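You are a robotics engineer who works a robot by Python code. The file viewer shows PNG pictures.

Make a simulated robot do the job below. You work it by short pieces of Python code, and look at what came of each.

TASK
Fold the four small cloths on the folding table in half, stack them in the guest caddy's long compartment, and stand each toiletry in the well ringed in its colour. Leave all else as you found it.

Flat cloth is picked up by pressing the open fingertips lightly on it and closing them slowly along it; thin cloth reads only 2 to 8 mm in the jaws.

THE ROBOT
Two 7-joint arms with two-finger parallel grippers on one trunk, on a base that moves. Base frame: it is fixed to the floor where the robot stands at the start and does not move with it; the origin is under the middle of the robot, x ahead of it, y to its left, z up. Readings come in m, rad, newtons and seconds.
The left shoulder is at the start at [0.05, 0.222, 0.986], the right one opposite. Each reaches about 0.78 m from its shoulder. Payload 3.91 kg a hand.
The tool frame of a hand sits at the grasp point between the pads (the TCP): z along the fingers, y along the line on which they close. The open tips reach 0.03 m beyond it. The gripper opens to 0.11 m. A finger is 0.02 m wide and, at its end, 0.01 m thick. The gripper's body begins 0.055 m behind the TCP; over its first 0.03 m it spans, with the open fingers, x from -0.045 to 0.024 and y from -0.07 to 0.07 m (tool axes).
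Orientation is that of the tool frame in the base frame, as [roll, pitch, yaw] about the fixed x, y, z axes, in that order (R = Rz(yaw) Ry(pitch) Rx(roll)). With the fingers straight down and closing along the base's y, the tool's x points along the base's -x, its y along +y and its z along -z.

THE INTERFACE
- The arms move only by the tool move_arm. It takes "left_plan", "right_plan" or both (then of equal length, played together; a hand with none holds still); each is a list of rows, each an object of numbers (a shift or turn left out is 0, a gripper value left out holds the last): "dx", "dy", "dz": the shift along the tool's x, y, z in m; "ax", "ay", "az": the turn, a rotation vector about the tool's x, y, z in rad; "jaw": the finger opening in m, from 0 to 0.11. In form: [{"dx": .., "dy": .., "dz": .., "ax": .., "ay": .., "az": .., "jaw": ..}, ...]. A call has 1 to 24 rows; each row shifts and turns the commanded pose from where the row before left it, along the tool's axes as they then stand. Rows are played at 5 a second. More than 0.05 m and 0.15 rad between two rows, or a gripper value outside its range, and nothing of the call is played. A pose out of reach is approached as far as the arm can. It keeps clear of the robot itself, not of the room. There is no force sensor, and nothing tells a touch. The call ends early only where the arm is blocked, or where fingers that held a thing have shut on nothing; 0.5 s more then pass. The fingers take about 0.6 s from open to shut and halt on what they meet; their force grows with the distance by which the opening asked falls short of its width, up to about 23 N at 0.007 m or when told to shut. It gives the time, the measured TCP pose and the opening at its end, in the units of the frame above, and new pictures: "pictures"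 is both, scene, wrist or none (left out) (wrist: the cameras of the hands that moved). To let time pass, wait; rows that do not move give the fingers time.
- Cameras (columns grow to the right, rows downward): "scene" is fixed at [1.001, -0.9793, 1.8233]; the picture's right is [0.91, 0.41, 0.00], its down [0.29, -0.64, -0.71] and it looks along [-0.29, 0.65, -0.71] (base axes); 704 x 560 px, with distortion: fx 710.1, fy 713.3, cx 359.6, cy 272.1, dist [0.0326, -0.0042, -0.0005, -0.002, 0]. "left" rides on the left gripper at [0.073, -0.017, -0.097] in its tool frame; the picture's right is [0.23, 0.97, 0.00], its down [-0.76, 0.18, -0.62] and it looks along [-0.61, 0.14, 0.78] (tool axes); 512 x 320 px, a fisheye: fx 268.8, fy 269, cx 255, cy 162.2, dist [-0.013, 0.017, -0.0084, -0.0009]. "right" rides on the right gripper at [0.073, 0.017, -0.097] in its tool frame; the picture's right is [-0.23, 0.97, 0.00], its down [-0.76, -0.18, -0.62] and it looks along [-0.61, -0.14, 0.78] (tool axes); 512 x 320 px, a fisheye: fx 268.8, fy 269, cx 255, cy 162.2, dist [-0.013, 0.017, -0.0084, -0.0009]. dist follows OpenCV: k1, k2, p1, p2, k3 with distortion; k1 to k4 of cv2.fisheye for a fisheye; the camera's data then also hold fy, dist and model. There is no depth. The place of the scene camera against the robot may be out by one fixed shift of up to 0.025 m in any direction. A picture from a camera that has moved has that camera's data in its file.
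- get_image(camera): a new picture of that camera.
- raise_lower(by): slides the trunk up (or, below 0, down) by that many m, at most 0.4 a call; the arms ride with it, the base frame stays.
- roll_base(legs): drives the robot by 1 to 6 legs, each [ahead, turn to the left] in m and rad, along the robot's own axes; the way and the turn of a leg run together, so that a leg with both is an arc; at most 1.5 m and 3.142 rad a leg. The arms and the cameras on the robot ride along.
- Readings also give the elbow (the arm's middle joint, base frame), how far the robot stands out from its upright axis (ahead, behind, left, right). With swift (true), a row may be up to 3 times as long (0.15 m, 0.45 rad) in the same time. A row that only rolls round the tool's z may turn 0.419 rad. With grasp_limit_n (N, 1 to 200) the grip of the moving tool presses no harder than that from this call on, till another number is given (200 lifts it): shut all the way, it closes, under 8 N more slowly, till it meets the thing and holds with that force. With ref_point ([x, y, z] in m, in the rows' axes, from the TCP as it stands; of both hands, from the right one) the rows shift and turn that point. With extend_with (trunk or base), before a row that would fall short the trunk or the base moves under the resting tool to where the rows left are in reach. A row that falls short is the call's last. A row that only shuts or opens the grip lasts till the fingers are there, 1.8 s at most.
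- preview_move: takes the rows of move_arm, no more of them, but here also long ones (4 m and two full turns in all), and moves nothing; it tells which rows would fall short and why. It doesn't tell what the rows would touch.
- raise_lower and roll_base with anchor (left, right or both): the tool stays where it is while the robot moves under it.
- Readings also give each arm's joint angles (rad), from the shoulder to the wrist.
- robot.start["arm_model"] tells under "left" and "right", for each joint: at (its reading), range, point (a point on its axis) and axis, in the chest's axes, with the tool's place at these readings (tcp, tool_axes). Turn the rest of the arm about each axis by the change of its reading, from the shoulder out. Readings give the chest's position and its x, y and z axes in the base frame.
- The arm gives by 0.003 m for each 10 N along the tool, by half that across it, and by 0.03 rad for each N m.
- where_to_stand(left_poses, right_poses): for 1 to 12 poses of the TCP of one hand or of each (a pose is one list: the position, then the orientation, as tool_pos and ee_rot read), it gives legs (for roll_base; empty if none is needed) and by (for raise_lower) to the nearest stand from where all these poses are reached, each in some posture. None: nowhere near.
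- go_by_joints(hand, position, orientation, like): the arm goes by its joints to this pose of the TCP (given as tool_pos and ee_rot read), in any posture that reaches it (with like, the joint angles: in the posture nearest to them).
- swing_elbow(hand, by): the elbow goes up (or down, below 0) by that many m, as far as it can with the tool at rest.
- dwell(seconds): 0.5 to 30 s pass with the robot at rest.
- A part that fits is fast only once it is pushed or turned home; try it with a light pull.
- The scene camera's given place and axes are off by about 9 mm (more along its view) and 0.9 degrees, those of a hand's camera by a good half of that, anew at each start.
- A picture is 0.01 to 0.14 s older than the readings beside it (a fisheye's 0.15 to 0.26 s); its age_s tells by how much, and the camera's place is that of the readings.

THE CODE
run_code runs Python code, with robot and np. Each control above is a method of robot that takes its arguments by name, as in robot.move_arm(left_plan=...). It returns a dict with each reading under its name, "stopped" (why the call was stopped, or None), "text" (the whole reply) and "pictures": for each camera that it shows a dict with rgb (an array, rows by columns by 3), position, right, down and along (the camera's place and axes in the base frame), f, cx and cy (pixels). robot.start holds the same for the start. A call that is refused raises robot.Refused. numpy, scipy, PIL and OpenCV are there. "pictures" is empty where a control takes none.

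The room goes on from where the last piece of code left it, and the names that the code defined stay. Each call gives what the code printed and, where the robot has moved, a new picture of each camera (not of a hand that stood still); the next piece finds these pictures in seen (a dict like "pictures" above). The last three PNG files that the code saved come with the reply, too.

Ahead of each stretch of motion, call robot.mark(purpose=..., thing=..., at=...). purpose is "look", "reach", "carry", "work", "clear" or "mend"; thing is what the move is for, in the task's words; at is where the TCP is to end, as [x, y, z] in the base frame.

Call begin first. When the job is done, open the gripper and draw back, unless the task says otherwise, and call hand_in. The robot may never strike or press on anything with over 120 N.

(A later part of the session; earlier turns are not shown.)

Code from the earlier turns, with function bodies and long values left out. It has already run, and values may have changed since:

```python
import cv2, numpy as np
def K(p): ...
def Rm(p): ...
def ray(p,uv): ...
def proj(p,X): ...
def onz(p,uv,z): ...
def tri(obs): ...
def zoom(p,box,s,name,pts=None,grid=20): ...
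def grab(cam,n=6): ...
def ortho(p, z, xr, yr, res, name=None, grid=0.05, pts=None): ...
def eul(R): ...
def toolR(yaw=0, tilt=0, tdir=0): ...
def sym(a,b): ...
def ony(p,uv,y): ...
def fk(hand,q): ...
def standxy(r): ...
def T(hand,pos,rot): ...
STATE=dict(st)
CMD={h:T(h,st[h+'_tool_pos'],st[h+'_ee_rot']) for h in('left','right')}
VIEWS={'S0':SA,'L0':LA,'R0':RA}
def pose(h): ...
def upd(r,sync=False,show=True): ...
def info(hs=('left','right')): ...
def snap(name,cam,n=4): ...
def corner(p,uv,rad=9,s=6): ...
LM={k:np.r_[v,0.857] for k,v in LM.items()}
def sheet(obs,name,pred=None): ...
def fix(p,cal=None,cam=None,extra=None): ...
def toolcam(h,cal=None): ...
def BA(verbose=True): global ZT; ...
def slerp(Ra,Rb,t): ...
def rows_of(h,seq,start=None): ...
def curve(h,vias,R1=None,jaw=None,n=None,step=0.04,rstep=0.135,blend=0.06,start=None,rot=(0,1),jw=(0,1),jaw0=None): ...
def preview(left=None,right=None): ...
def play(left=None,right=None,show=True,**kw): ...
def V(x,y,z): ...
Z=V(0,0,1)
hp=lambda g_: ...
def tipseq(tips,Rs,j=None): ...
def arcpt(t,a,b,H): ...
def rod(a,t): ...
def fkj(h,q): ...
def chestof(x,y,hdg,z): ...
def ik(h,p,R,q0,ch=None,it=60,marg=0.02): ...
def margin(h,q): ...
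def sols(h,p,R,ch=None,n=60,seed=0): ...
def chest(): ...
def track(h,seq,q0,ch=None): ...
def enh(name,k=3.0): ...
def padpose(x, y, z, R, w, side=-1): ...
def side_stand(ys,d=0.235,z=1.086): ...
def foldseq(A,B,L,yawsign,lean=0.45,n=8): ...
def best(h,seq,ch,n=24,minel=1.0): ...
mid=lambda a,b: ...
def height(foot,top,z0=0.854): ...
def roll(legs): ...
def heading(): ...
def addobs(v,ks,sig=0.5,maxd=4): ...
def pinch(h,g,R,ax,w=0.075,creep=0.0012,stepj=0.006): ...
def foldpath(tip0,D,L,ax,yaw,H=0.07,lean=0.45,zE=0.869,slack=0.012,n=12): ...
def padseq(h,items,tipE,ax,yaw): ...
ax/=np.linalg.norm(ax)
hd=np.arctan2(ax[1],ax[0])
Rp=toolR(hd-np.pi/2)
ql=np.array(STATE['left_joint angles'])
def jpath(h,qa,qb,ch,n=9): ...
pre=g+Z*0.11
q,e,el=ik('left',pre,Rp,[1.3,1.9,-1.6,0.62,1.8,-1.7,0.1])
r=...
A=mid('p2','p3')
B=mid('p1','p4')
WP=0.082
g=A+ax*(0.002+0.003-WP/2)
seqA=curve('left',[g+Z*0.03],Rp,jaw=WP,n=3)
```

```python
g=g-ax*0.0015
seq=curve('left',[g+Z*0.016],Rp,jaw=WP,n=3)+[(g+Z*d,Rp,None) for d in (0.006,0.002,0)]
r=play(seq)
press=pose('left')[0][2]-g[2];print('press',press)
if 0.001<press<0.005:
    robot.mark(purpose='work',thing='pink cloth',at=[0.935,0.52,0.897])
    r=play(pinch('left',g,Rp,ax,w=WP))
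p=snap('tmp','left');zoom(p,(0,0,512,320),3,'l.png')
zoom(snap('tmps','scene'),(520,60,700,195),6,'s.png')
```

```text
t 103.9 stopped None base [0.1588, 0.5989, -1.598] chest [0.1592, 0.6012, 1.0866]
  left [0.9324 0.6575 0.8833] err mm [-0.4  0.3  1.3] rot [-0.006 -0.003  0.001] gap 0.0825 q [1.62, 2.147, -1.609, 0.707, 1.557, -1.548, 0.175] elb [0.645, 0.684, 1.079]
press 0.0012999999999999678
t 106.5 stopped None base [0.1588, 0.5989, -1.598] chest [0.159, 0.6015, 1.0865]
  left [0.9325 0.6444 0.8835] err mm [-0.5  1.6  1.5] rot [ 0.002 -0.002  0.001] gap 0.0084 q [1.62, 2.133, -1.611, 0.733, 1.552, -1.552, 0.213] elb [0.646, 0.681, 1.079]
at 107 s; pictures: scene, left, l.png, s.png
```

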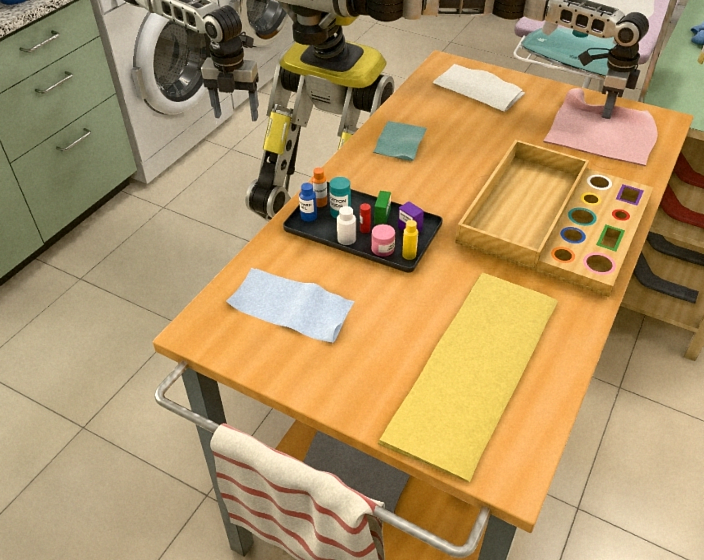

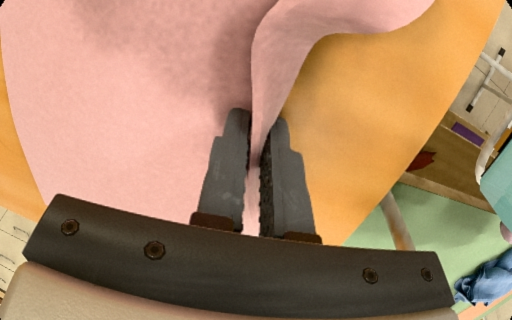

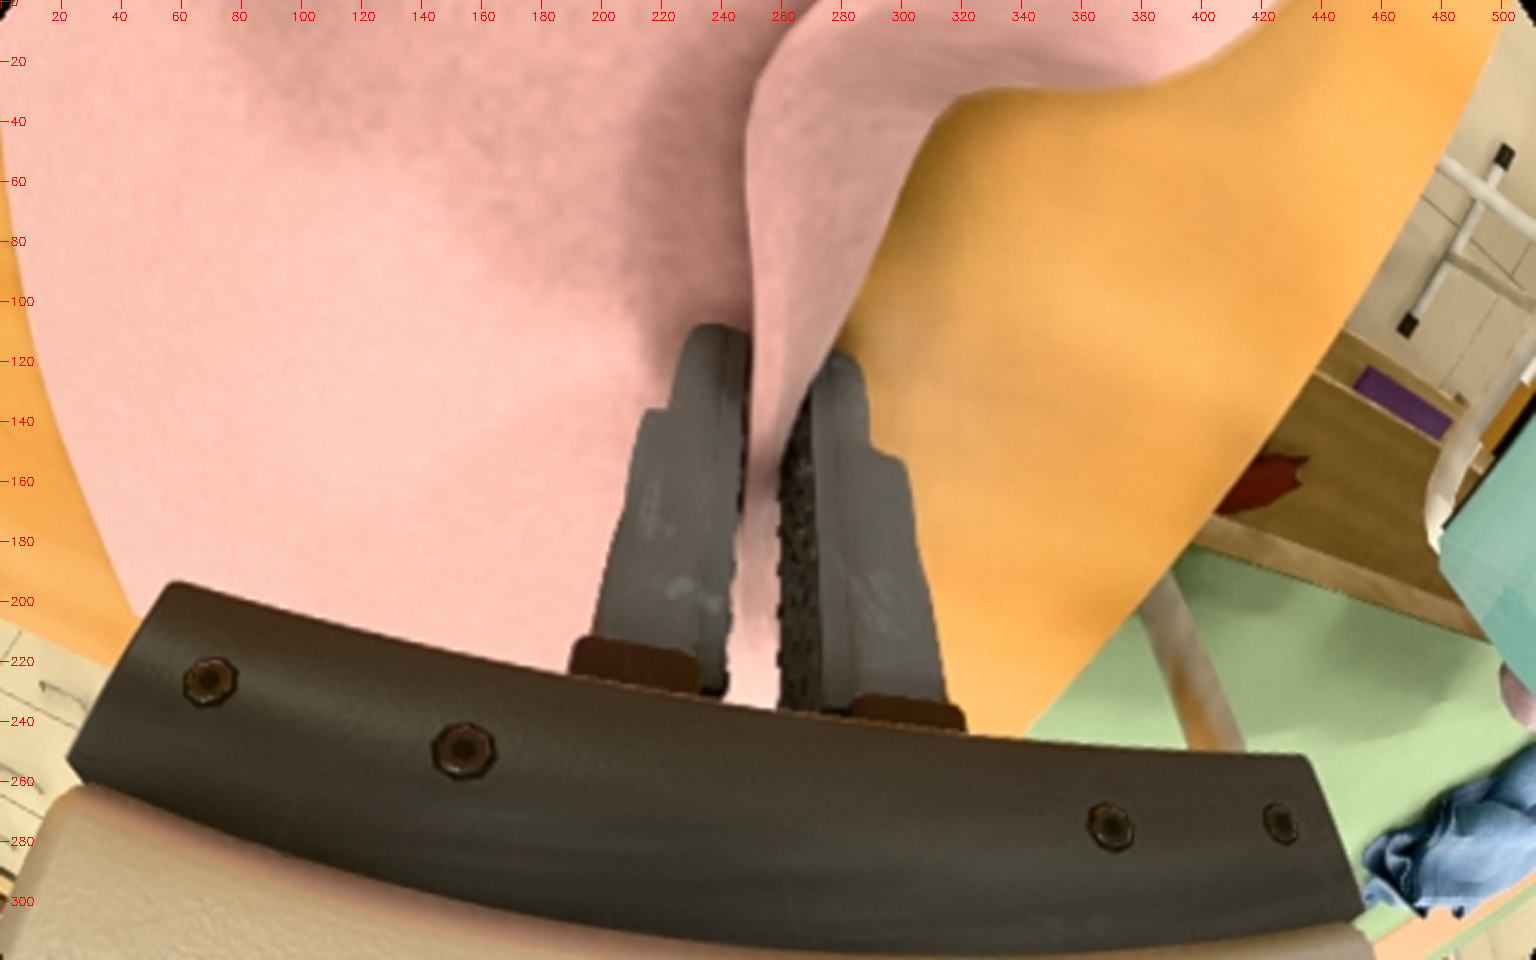

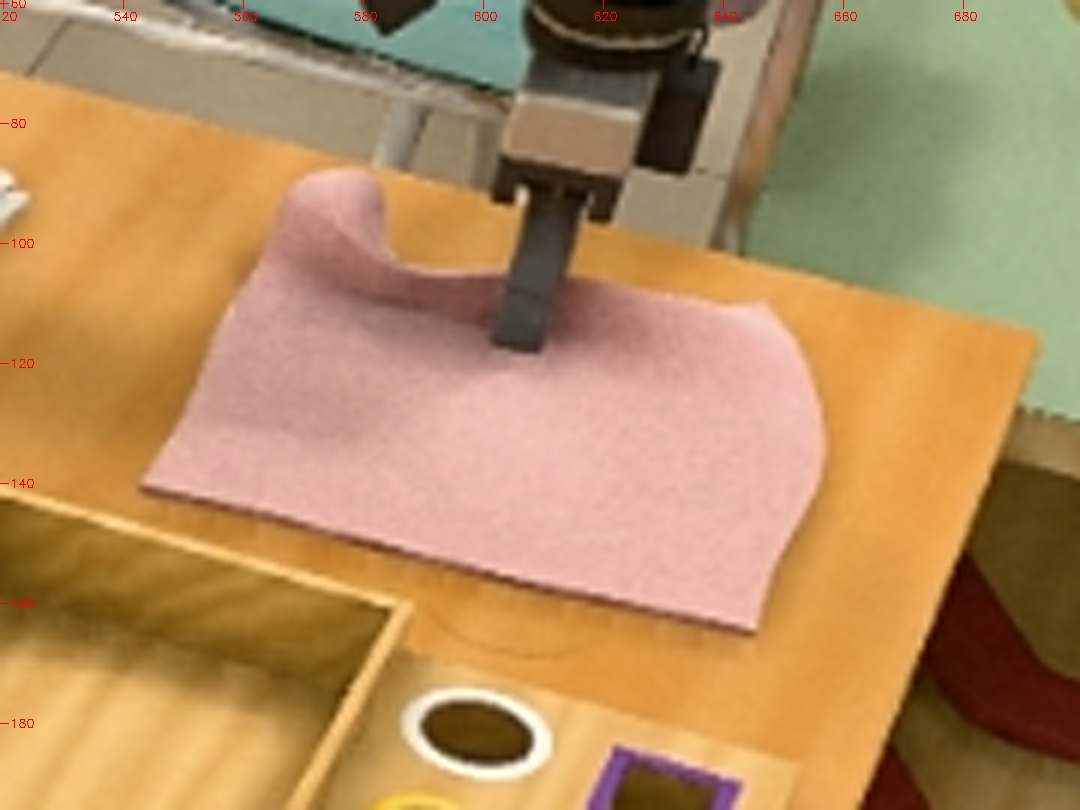

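```python
s_=fix(VIEWS['tmps']);p=fix(VIEWS['tmp'])
e1=onz(s_,[(543,140),(570,147),(595,153),(620,159),(645,164)],0.854);e2=onz(p,[(1,45),(15,125),(43,200)],0.854);print(e1,e2)
tip0=pose('left')[0]-Z*0.03;print((tip0-e1)@ax,(tip0-e2)@ax)
zoom(VIEWS['tmps'],(425,50,535,125),12,'s.png',grid=10)
ortho(s_,0.856,(0.42,0.80),(0.50,0.80),0.0005,'a.png',grid=0.02);
```

```text
[[0.8196 0.4736 0.854 ]
 [0.8836 0.4718 0.854 ]
 [0.9411 0.472  0.854 ]
 [0.9974 0.4722 0.854 ]
 [1.0519 0.4761 0.854 ]] [[0.9056 0.4751 0.854 ]
 [0.9666 0.474  0.854 ]
 [1.0465 0.4766 0.854 ]]
[0.1691 0.1718 0.1725 0.1732 0.17  ] [0.1689 0.1709 0.1695]
at 107 s; pictures: s.png, a.png
```

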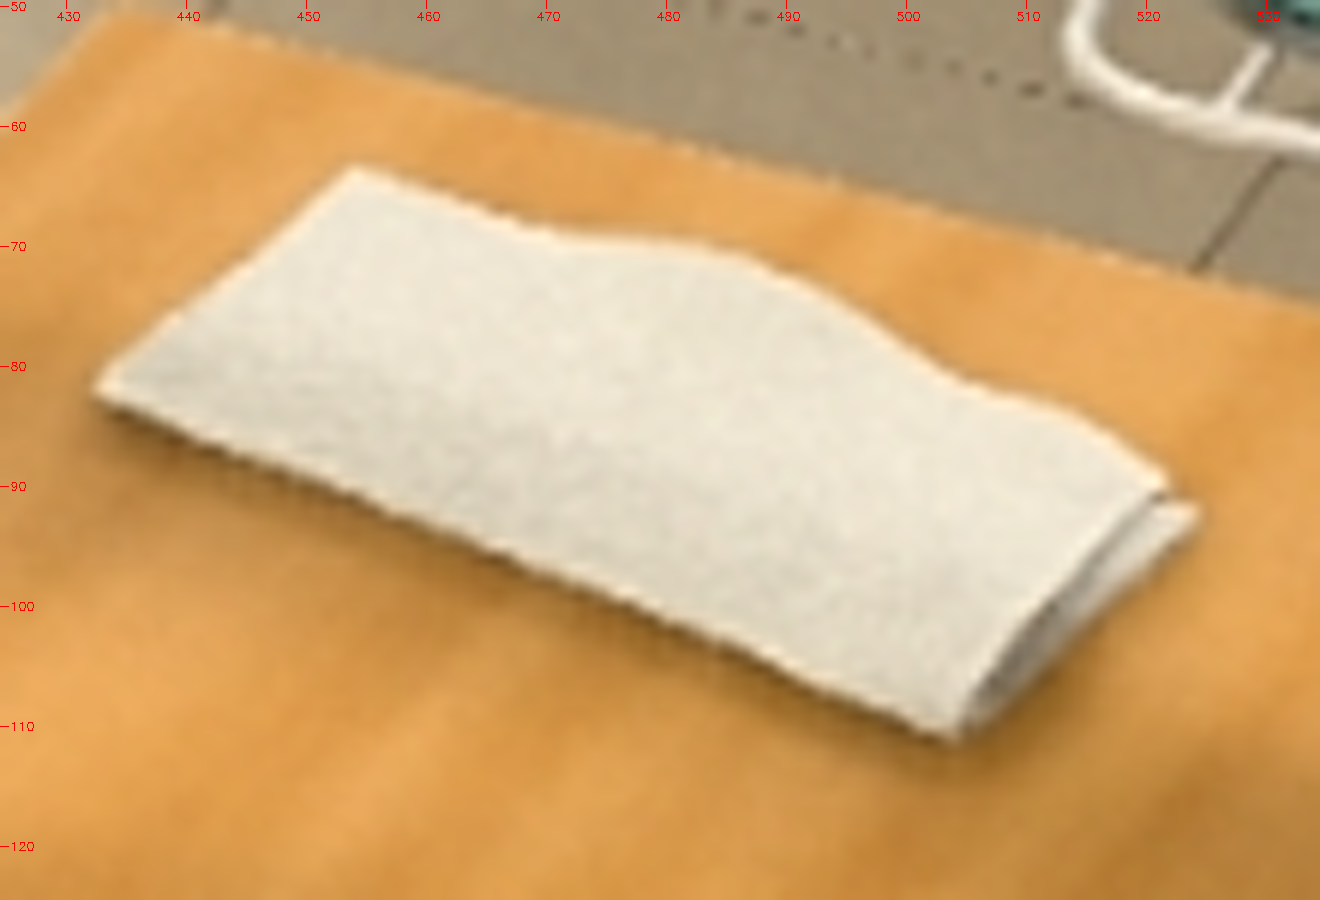

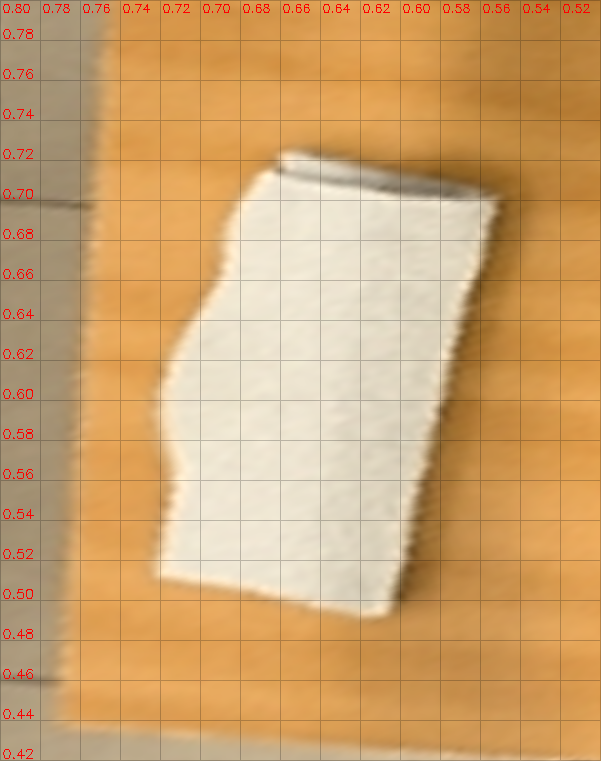

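```python
FS=foldpath(tip0,0.171,0.244,ax,hd-np.pi/2,H=0.078,lean=0.4,zE=0.871,slack=0.011)
tipE=FS[-1][0]+FS[-1][1][:,2]*0.03
rel=padseq('left',[(-0.006,0.873,0.3,0.022),(-0.011,0.873,0.18,0.05),(-0.015,0.872,0.06,0.075),(-0.017,0.871,0,0.085)],tipE,ax,hd-np.pi/2)
preview(FS+rel)
r=play(FS+[FS[-1]])
p=snap('tmp','left');zoom(p,(0,0,512,320),3,'l.png')
zoom(snap('tmps','scene'),(520,60,700,195),6,'s.png')
```

```text
tipE [0.9341 0.5354 0.871 ] from edge 0.061999999999999986
preview: every row is in reach
t 110.0 stopped None base [0.1588, 0.5989, -1.598] chest [0.1596, 0.6012, 1.0865]
  left [0.9342 0.5244 0.8977] err mm [-0.1  0.7 -0.9] rot [0.005 0.    0.003] gap 0.0065 q [1.211, 1.772, -1.491, 0.705, 1.477, -1.66, 0.541] elb [0.677, 0.5751, 1.102]
at 110 s; pictures: scene, left, l.png, s.png
```

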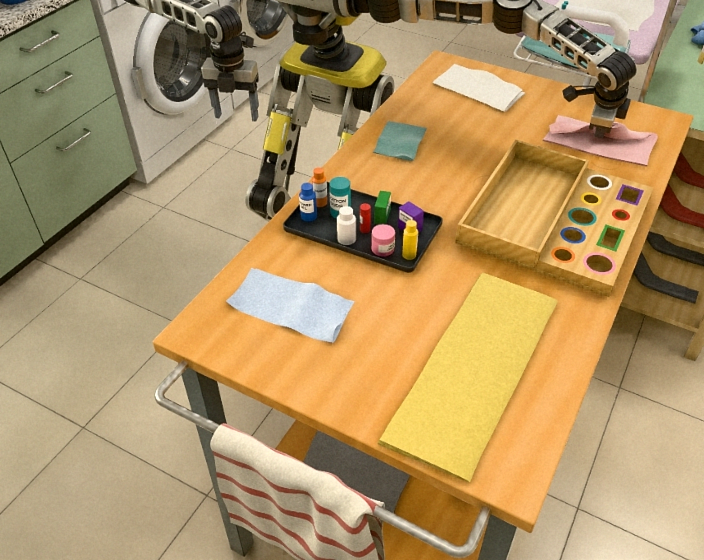

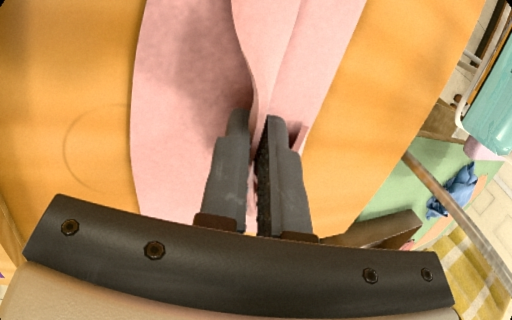

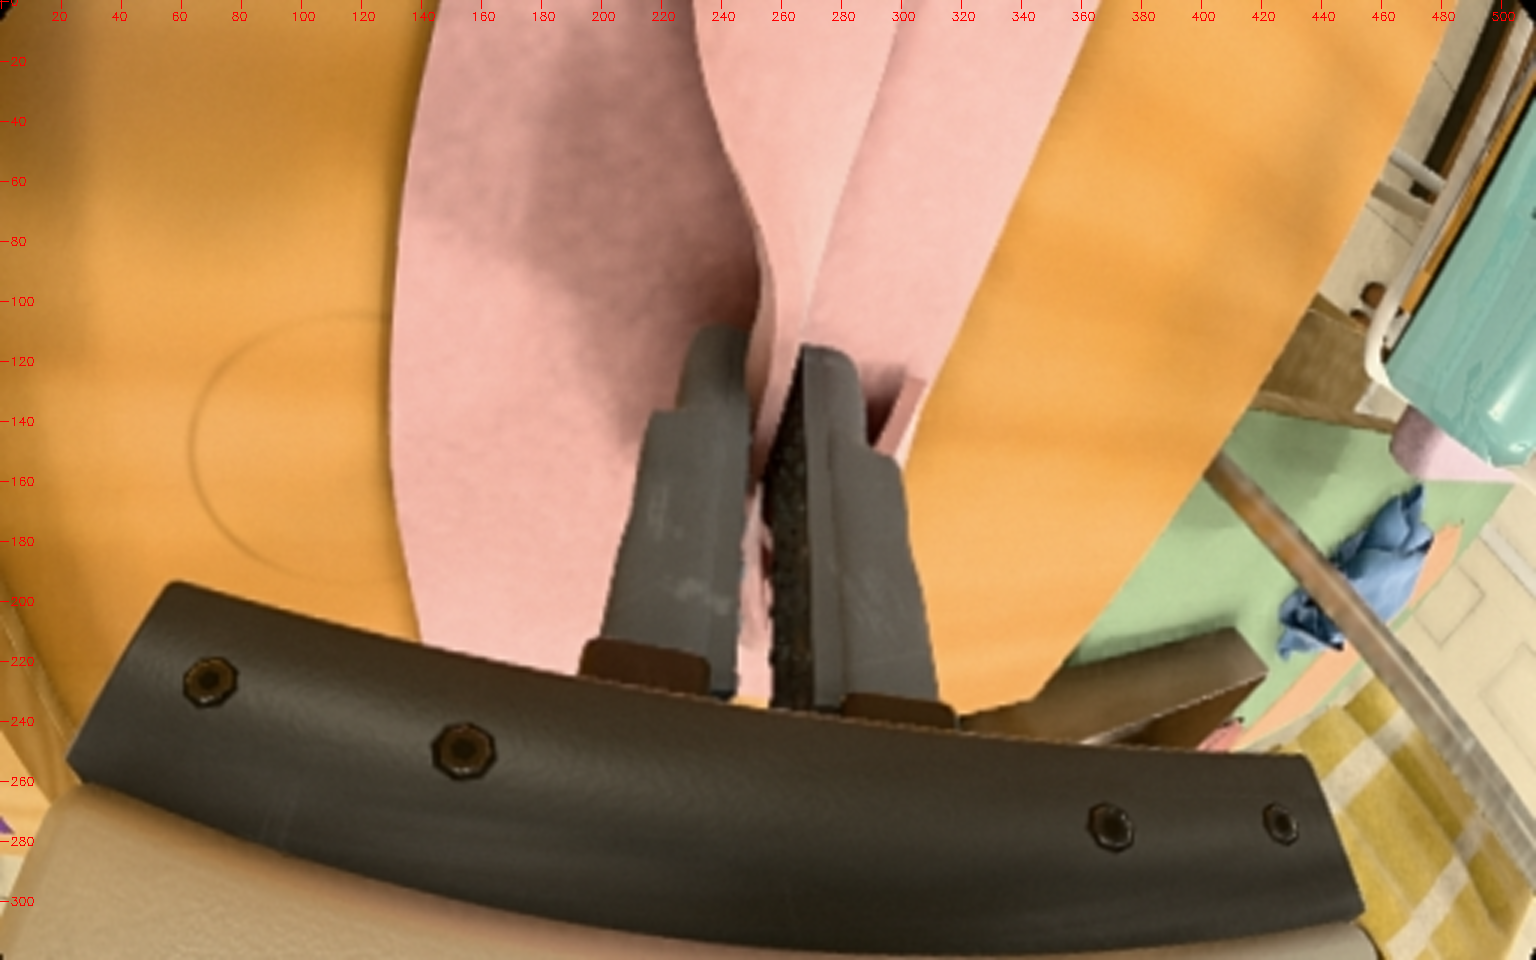

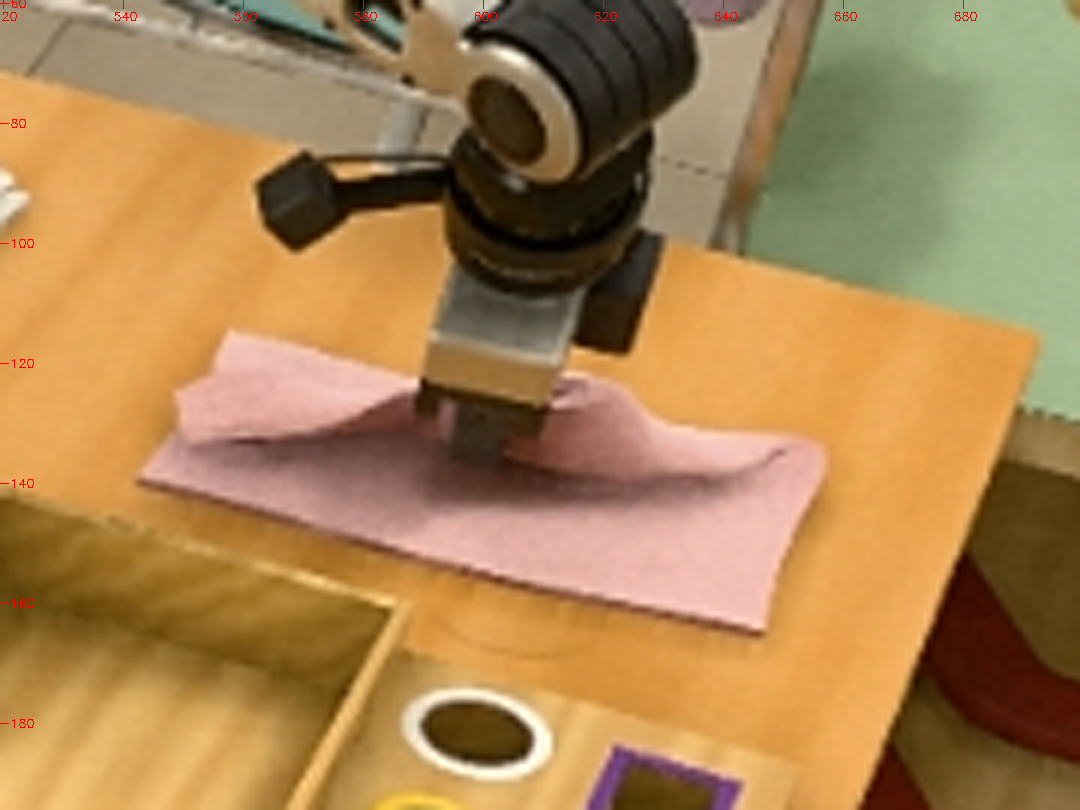

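```python
robot.mark(purpose='clear',thing='pink cloth',at=rel[-1][0].tolist())
r=play(rel+[rel[-1]]*2)
p=snap('tmp','left');zoom(p,(0,0,512,320),3,'l.png')
zoom(snap('tmps','scene'),(520,80,690,185),8,'s.png');enh('s.png',2)
```

```text
t 111.3 stopped None base [0.1588, 0.5988, -1.598] chest [0.1596, 0.6012, 1.0865]
  left [0.9346 0.5104 0.9003] err mm [ 0.1  0.5 -0.7] rot [0.002 0.002 0.003] gap 0.0851 q [1.388, 1.925, -1.534, 0.794, 1.709, -1.522, 0.482] elb [0.669, 0.621, 1.103]
at 111 s; pictures: scene, left, l.png, s.png
```

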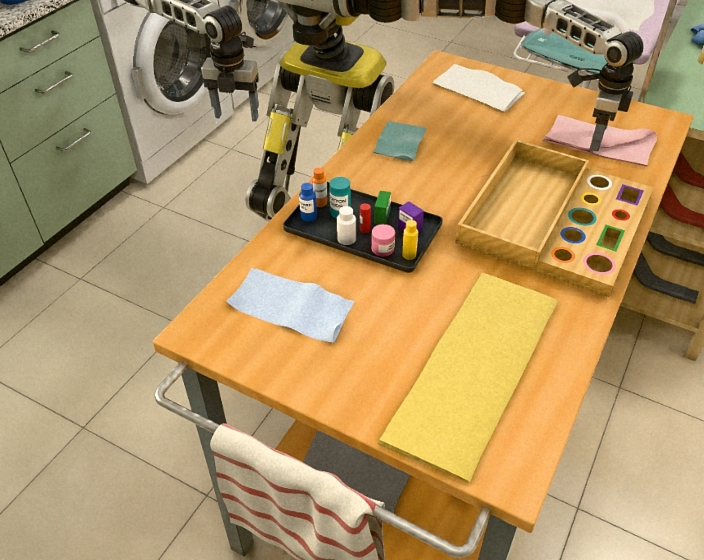

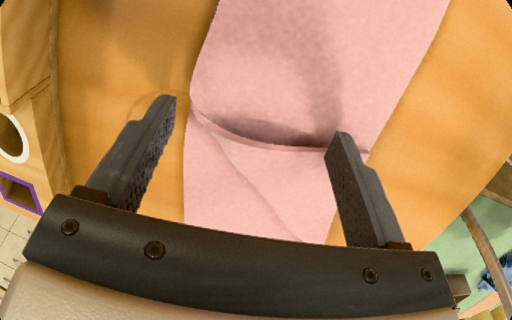

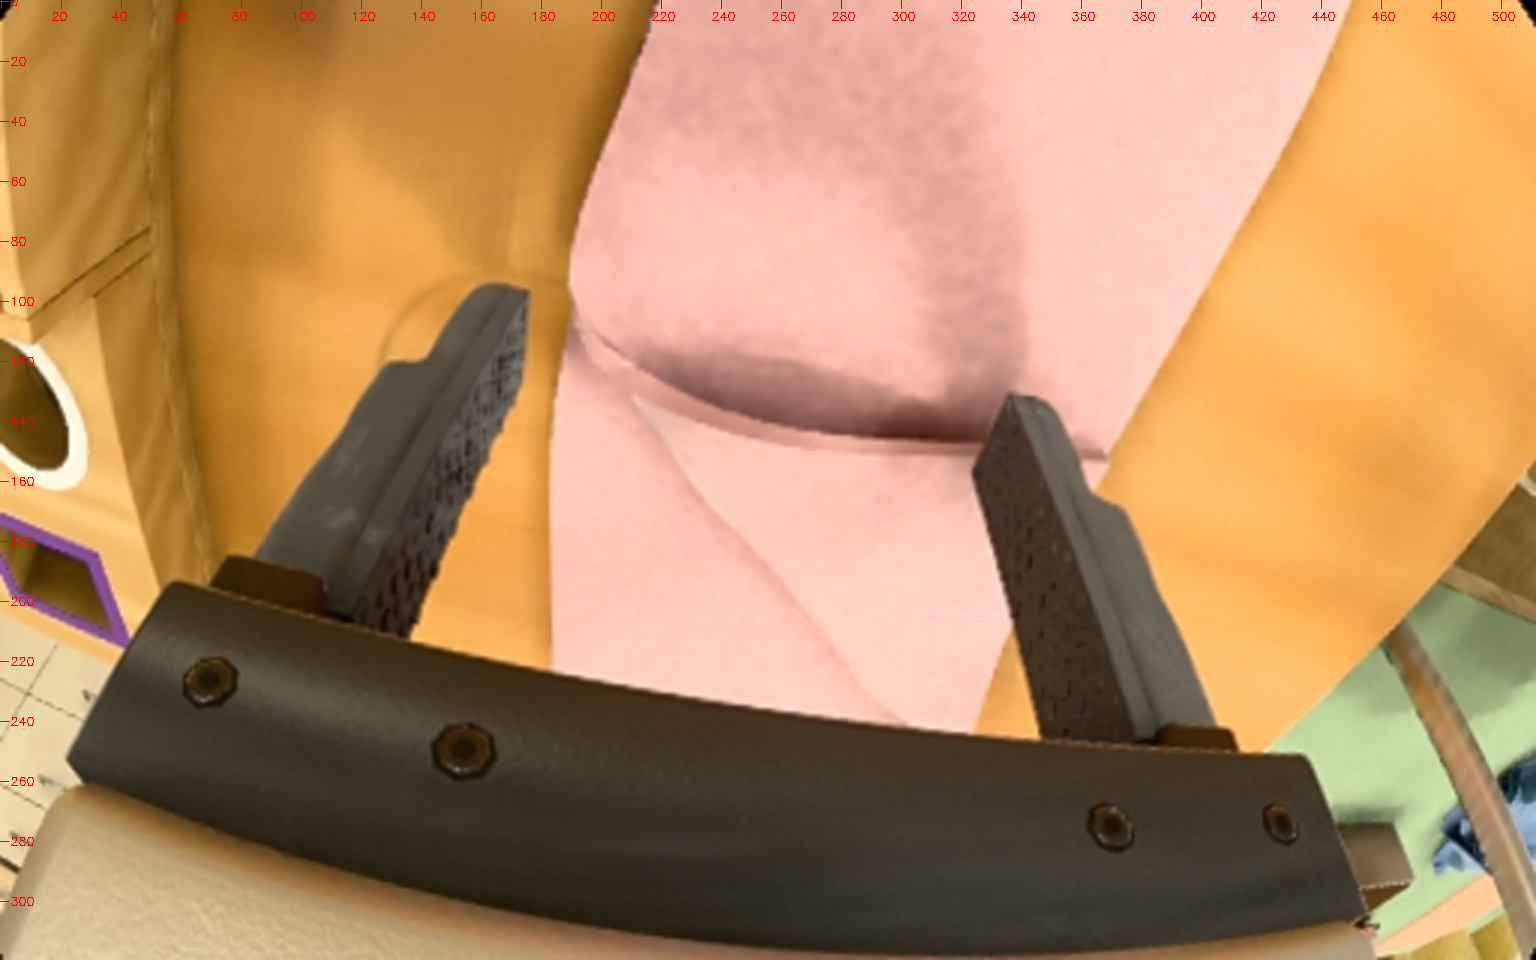

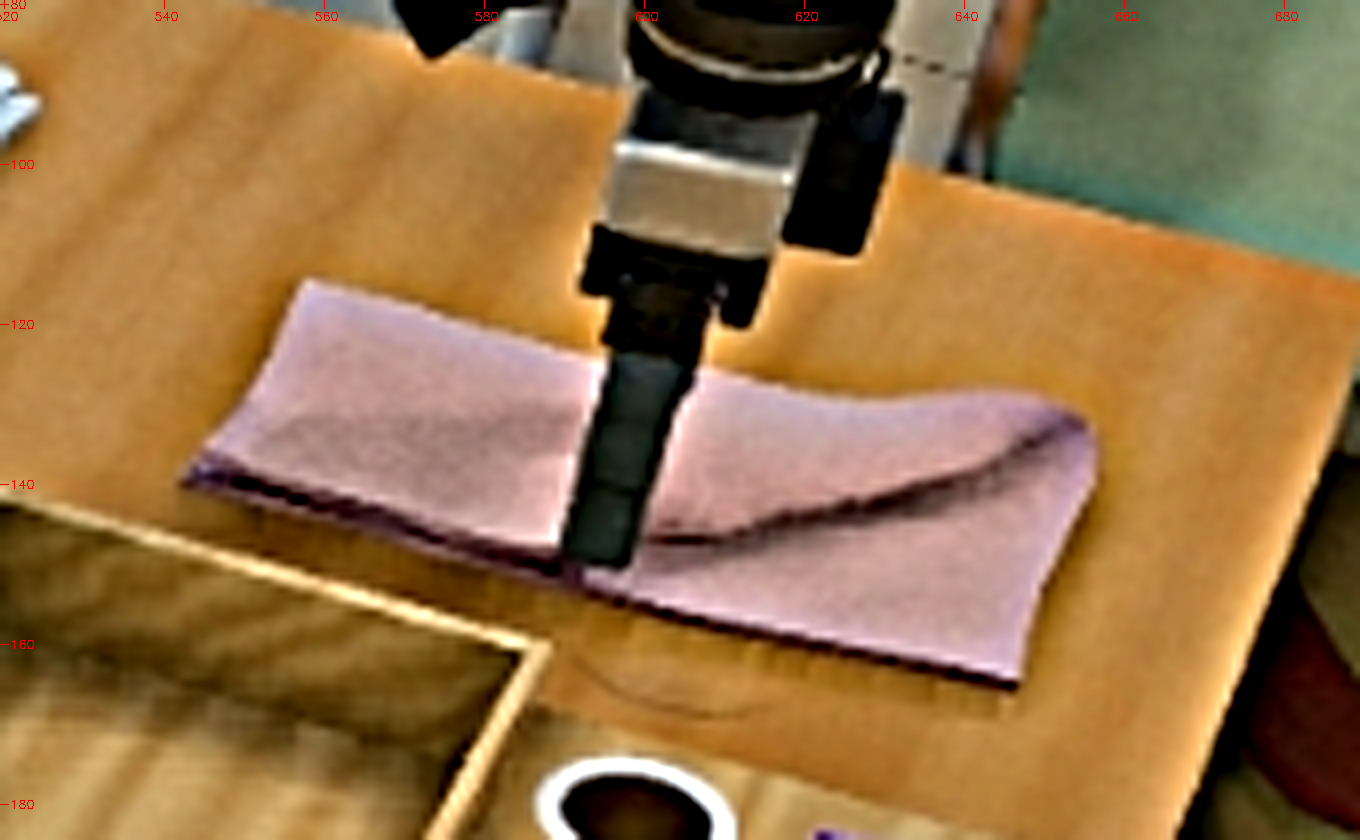

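```python
p=fix(VIEWS['tmp']);s_=fix(VIEWS['tmps'])
ew=[(368,152),(325,150),(290,148),(260,145),(235,139),(212,126),(192,107)]
for z in (0.862,0.87,0.878,0.886):
    X=onz(p,ew,z);print(z,X[:,:2].round(3).tolist());print('   ',proj(s_,X).round(1).tolist())
print(onz(p,[(212,133),(260,185),(302,240)],0.865), onz(s_,[(600,146),(630,141),(655,132)],0.863))
zoom(VIEWS['tmps'],(585,110,665,170),16,'s.png',grid=5);enh('s.png',3)
zoom(VIEWS['tmp'],(170,80,400,250),6,'l.png',grid=10);enh('l.png',3)
```

```text
0.862 [[0.938, 0.585], [0.944, 0.557], [0.949, 0.535], [0.951, 0.518], [0.951, 0.502], [0.945, 0.488], [0.936, 0.475]]
    [[604.2, 124.4], [604.5, 131.2], [604.6, 136.4], [604.2, 140.7], [602.7, 144.1], [599.1, 146.9], [593.7, 148.9]]
0.87 [[0.934, 0.58], [0.939, 0.553], [0.943, 0.533], [0.946, 0.516], [0.945, 0.502], [0.94, 0.488], [0.931, 0.476]]
    [[602.6, 122.2], [602.9, 128.6], [603.0, 133.5], [602.6, 137.5], [601.2, 140.7], [597.7, 143.4], [592.7, 145.2]]
0.878 [[0.929, 0.574], [0.934, 0.549], [0.938, 0.53], [0.94, 0.515], [0.94, 0.501], [0.935, 0.489], [0.927, 0.477]]
    [[601.0, 120.1], [601.3, 126.1], [601.3, 130.6], [600.9, 134.4], [599.6, 137.4], [596.4, 139.8], [591.7, 141.6]]
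0.886 [[0.924, 0.568], [0.93, 0.545], [0.933, 0.528], [0.935, 0.513], [0.935, 0.501], [0.93, 0.489], [0.922, 0.478]]
    [[599.4, 117.9], [599.6, 123.5], [599.7, 127.7], [599.3, 131.2], [598.1, 134.0], [595.0, 136.2], [590.7, 137.9]]
[[0.948  0.4886 0.865 ]
 [0.9798 0.5251 0.865 ]
 [1.0319 0.575  0.865 ]] [[0.9467 0.4906 0.863 ]
 [1.0059 0.5391 0.863 ]
 [1.053  0.6003 0.863 ]]
at 111 s; pictures: s.png, l.png
```

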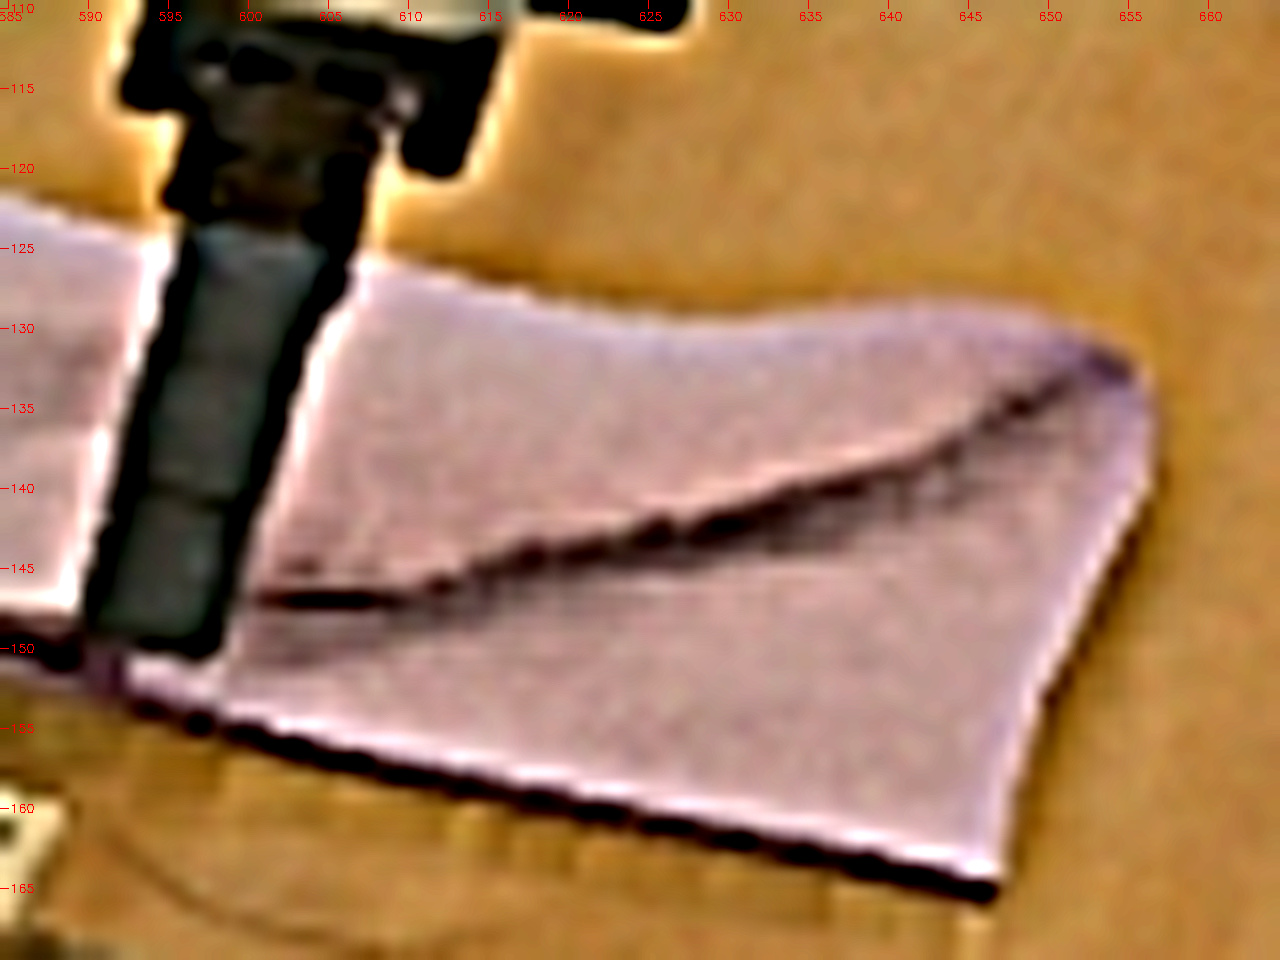

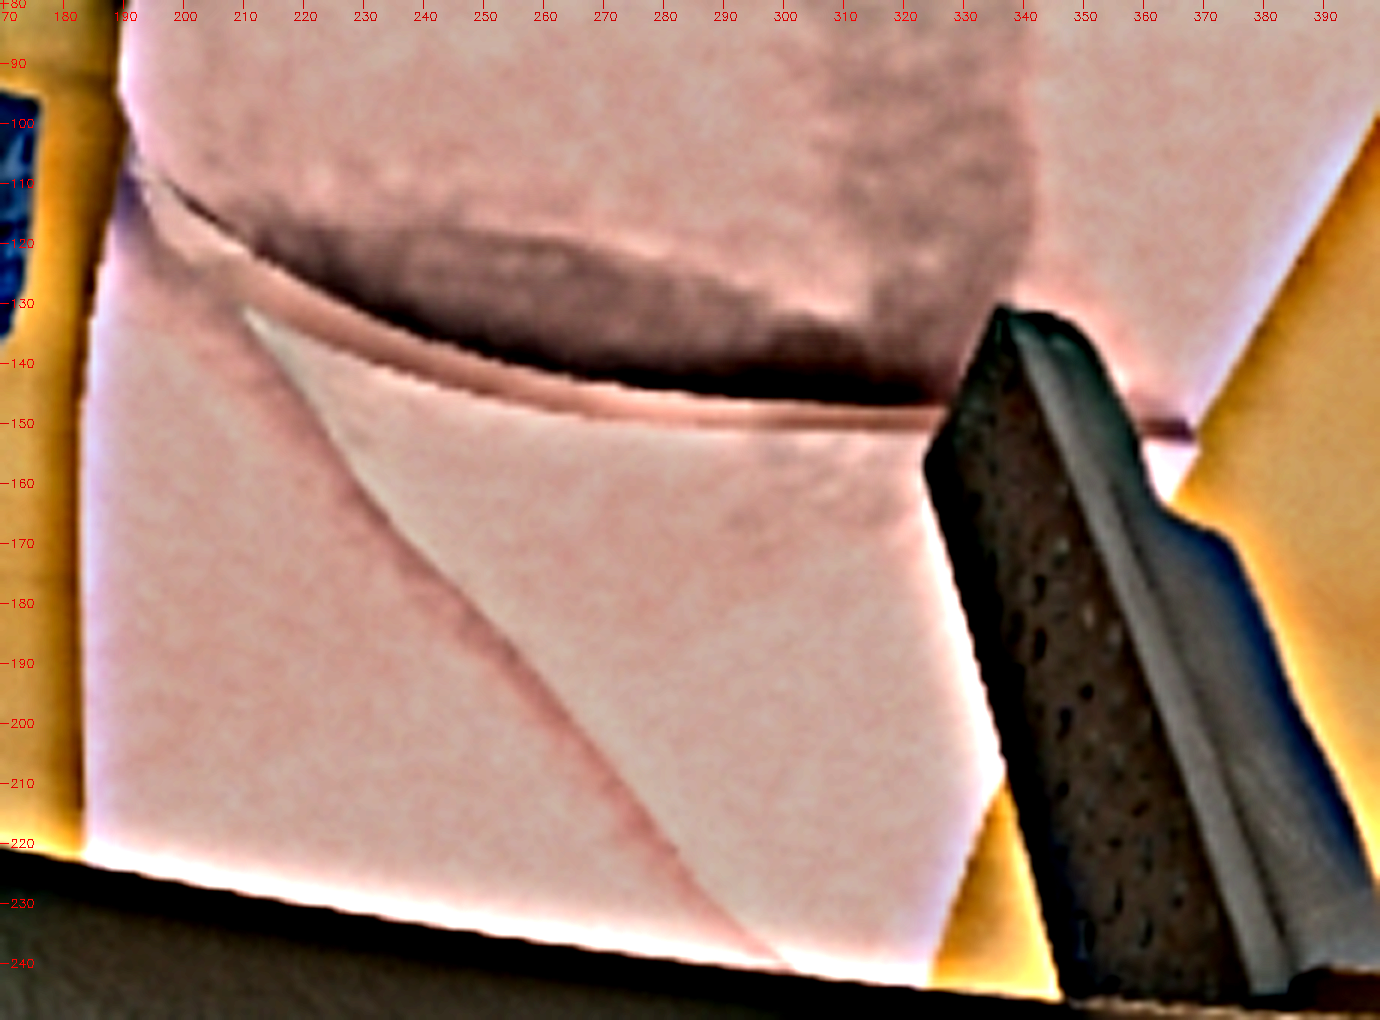

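```python
def tp(x,y,z,lean,j=None,yaw=None,tdir=0.0):
    R=toolR(hd-np.pi/2 if yaw is None else yaw,lean,tdir);return (V(x,y,z)-R[:,2]*0.0305,R,j)
seq=[tp(0.929,0.525,0.879,0,0.06),tp(0.921,0.545,0.880,0,0.03),tp(0.917,0.559,0.873,0,0.0),tp(0.918,0.561,0.862,0.02,0.0),tp(0.928,0.561,0.8605,0.05),tp(0.942,0.560,0.8608,0.09),tp(0.956,0.558,0.862,0.14),tp(0.97,0.553,0.864,0.2),tp(0.984,0.545,0.868,0.26),tp(0.997,0.533,0.872,0.32),tp(1.008,0.518,0.873,0.37),tp(1.017,0.502,0.872,0.42),tp(1.023,0.486,0.871,0.45)]
up=[tp(1.021,0.48,0.89,0.45),tp(1.0,0.49,0.92,0.4)]
preview(seq+up)
robot.mark(purpose='mend',thing='pink cloth',at=seq[-1][0].tolist())
r=play(seq[:8]+[seq[7]])
p=snap('tmp','left');zoom(p,(0,0,512,320),3,'l.png')
zoom(snap('tmps','scene'),(520,80,690,185),8,'s.png');enh('s.png',2)
```

```text
preview: every row is in reach
t 113.5 stopped None base [0.1587, 0.5989, -1.598] chest [0.1596, 0.6012, 1.0865]
  left [0.9638 0.5531 0.8936] err mm [-0.1  0.1 -0.3] rot [ 0.001 -0.001  0.001] gap 0.0 q [1.436, 2.046, -1.611, 0.892, 1.632, -1.306, 0.466] elb [0.657, 0.656, 1.101]
at 114 s; pictures: scene, left, l.png, s.png
```

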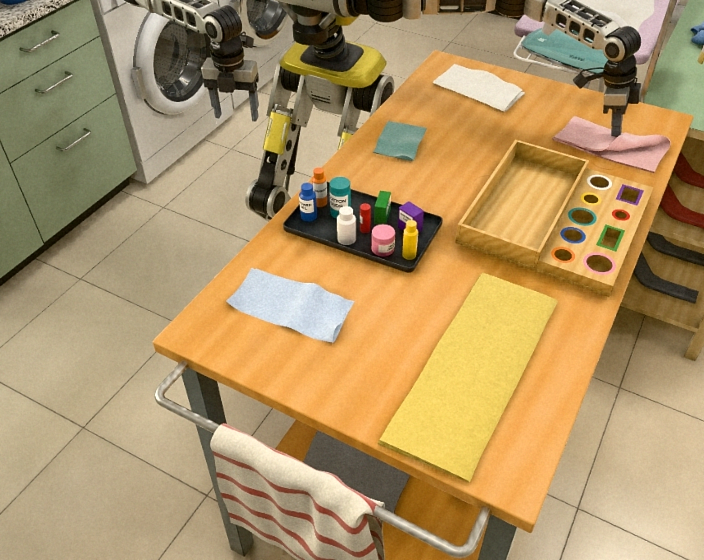

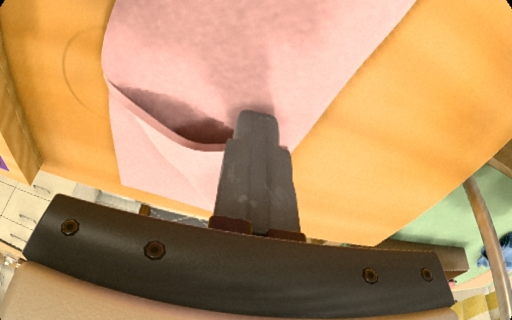

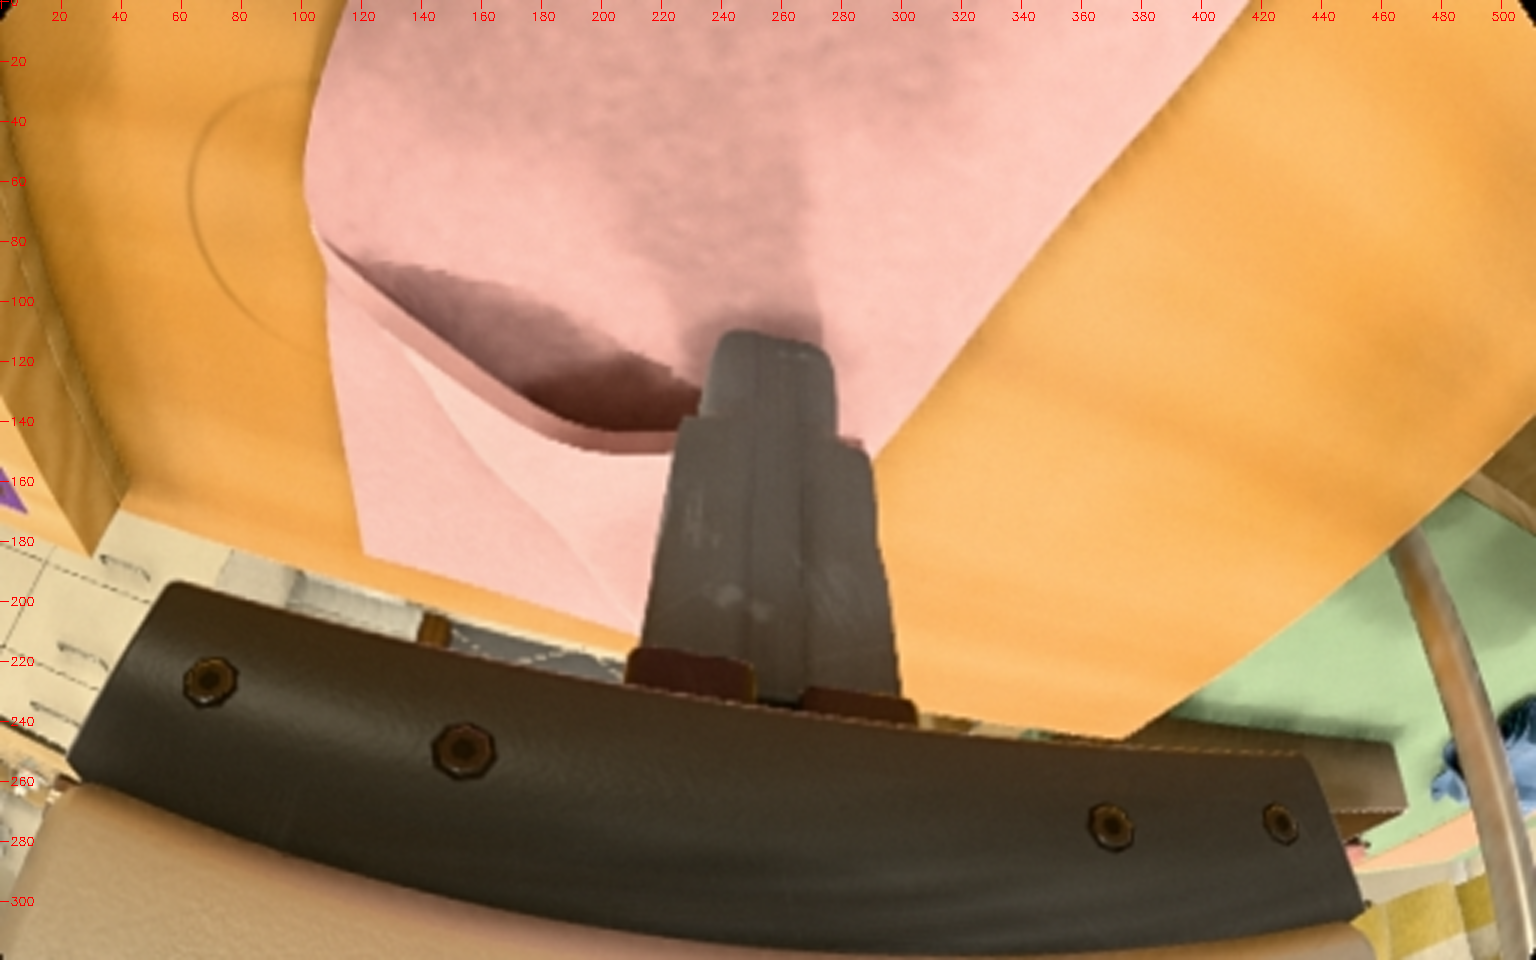

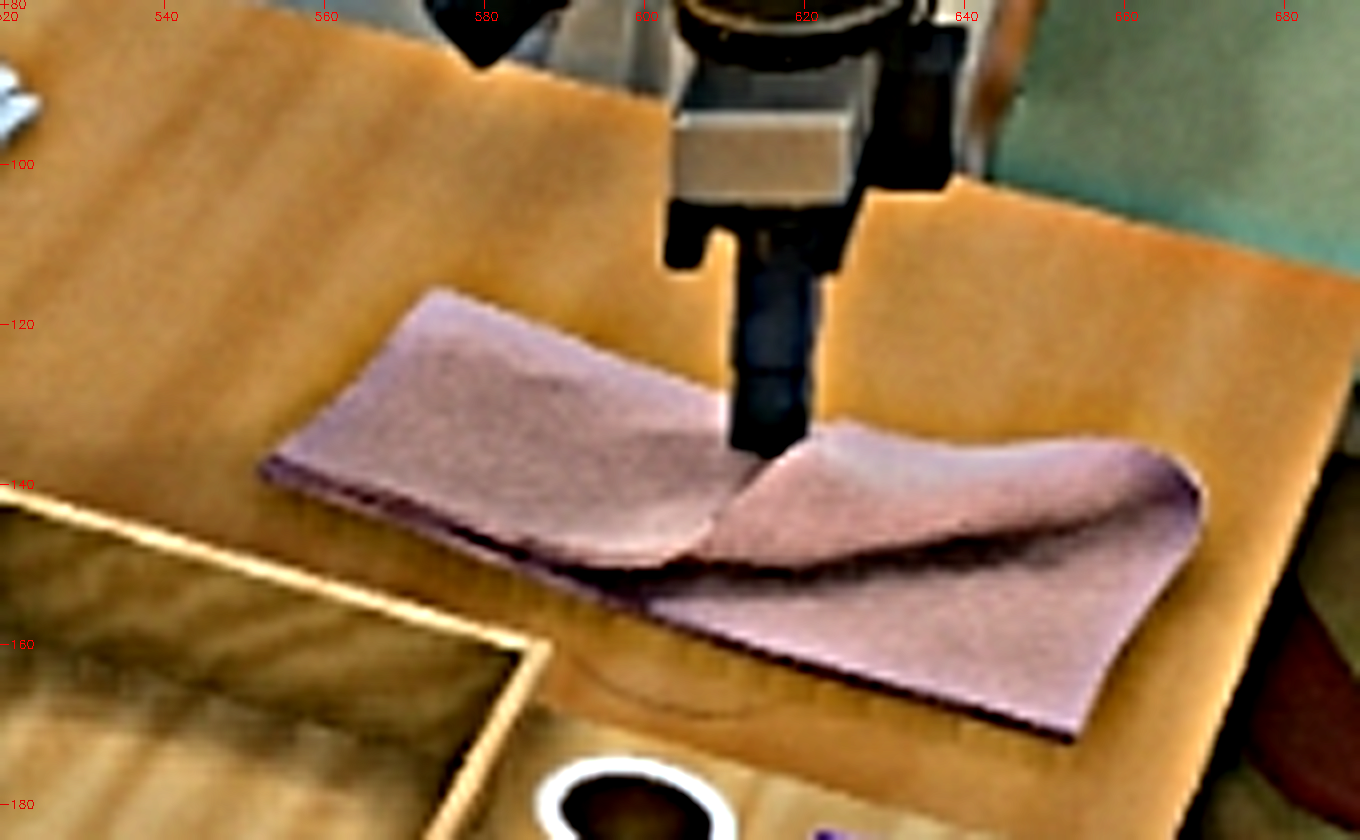

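```python
seq=[tp(0.974,0.5525,0.871,0.23),tp(0.979,0.550,0.879,0.27),tp(0.984,0.546,0.887,0.31),tp(0.989,0.540,0.894,0.34)]
r=play(seq+[seq[-1]])
p=snap('tmp','left');zoom(p,(0,0,512,320),3,'l.png')
zoom(snap('tmps','scene'),(520,80,690,185),8,'s.png');enh('s.png',2)
```

```text
t 114.8 stopped None base [0.1588, 0.5989, -1.598] chest [0.1596, 0.6013, 1.0865]
  left [0.9787 0.54   0.9221] err mm [-0.1  0.  -0.7] rot [ 0.005  0.    -0.   ] gap 0.0 q [1.375, 2.072, -1.518, 0.983, 1.538, -1.232, 0.555] elb [0.654, 0.661, 1.112]
at 115 s; pictures: scene, left, l.png, s.png
```

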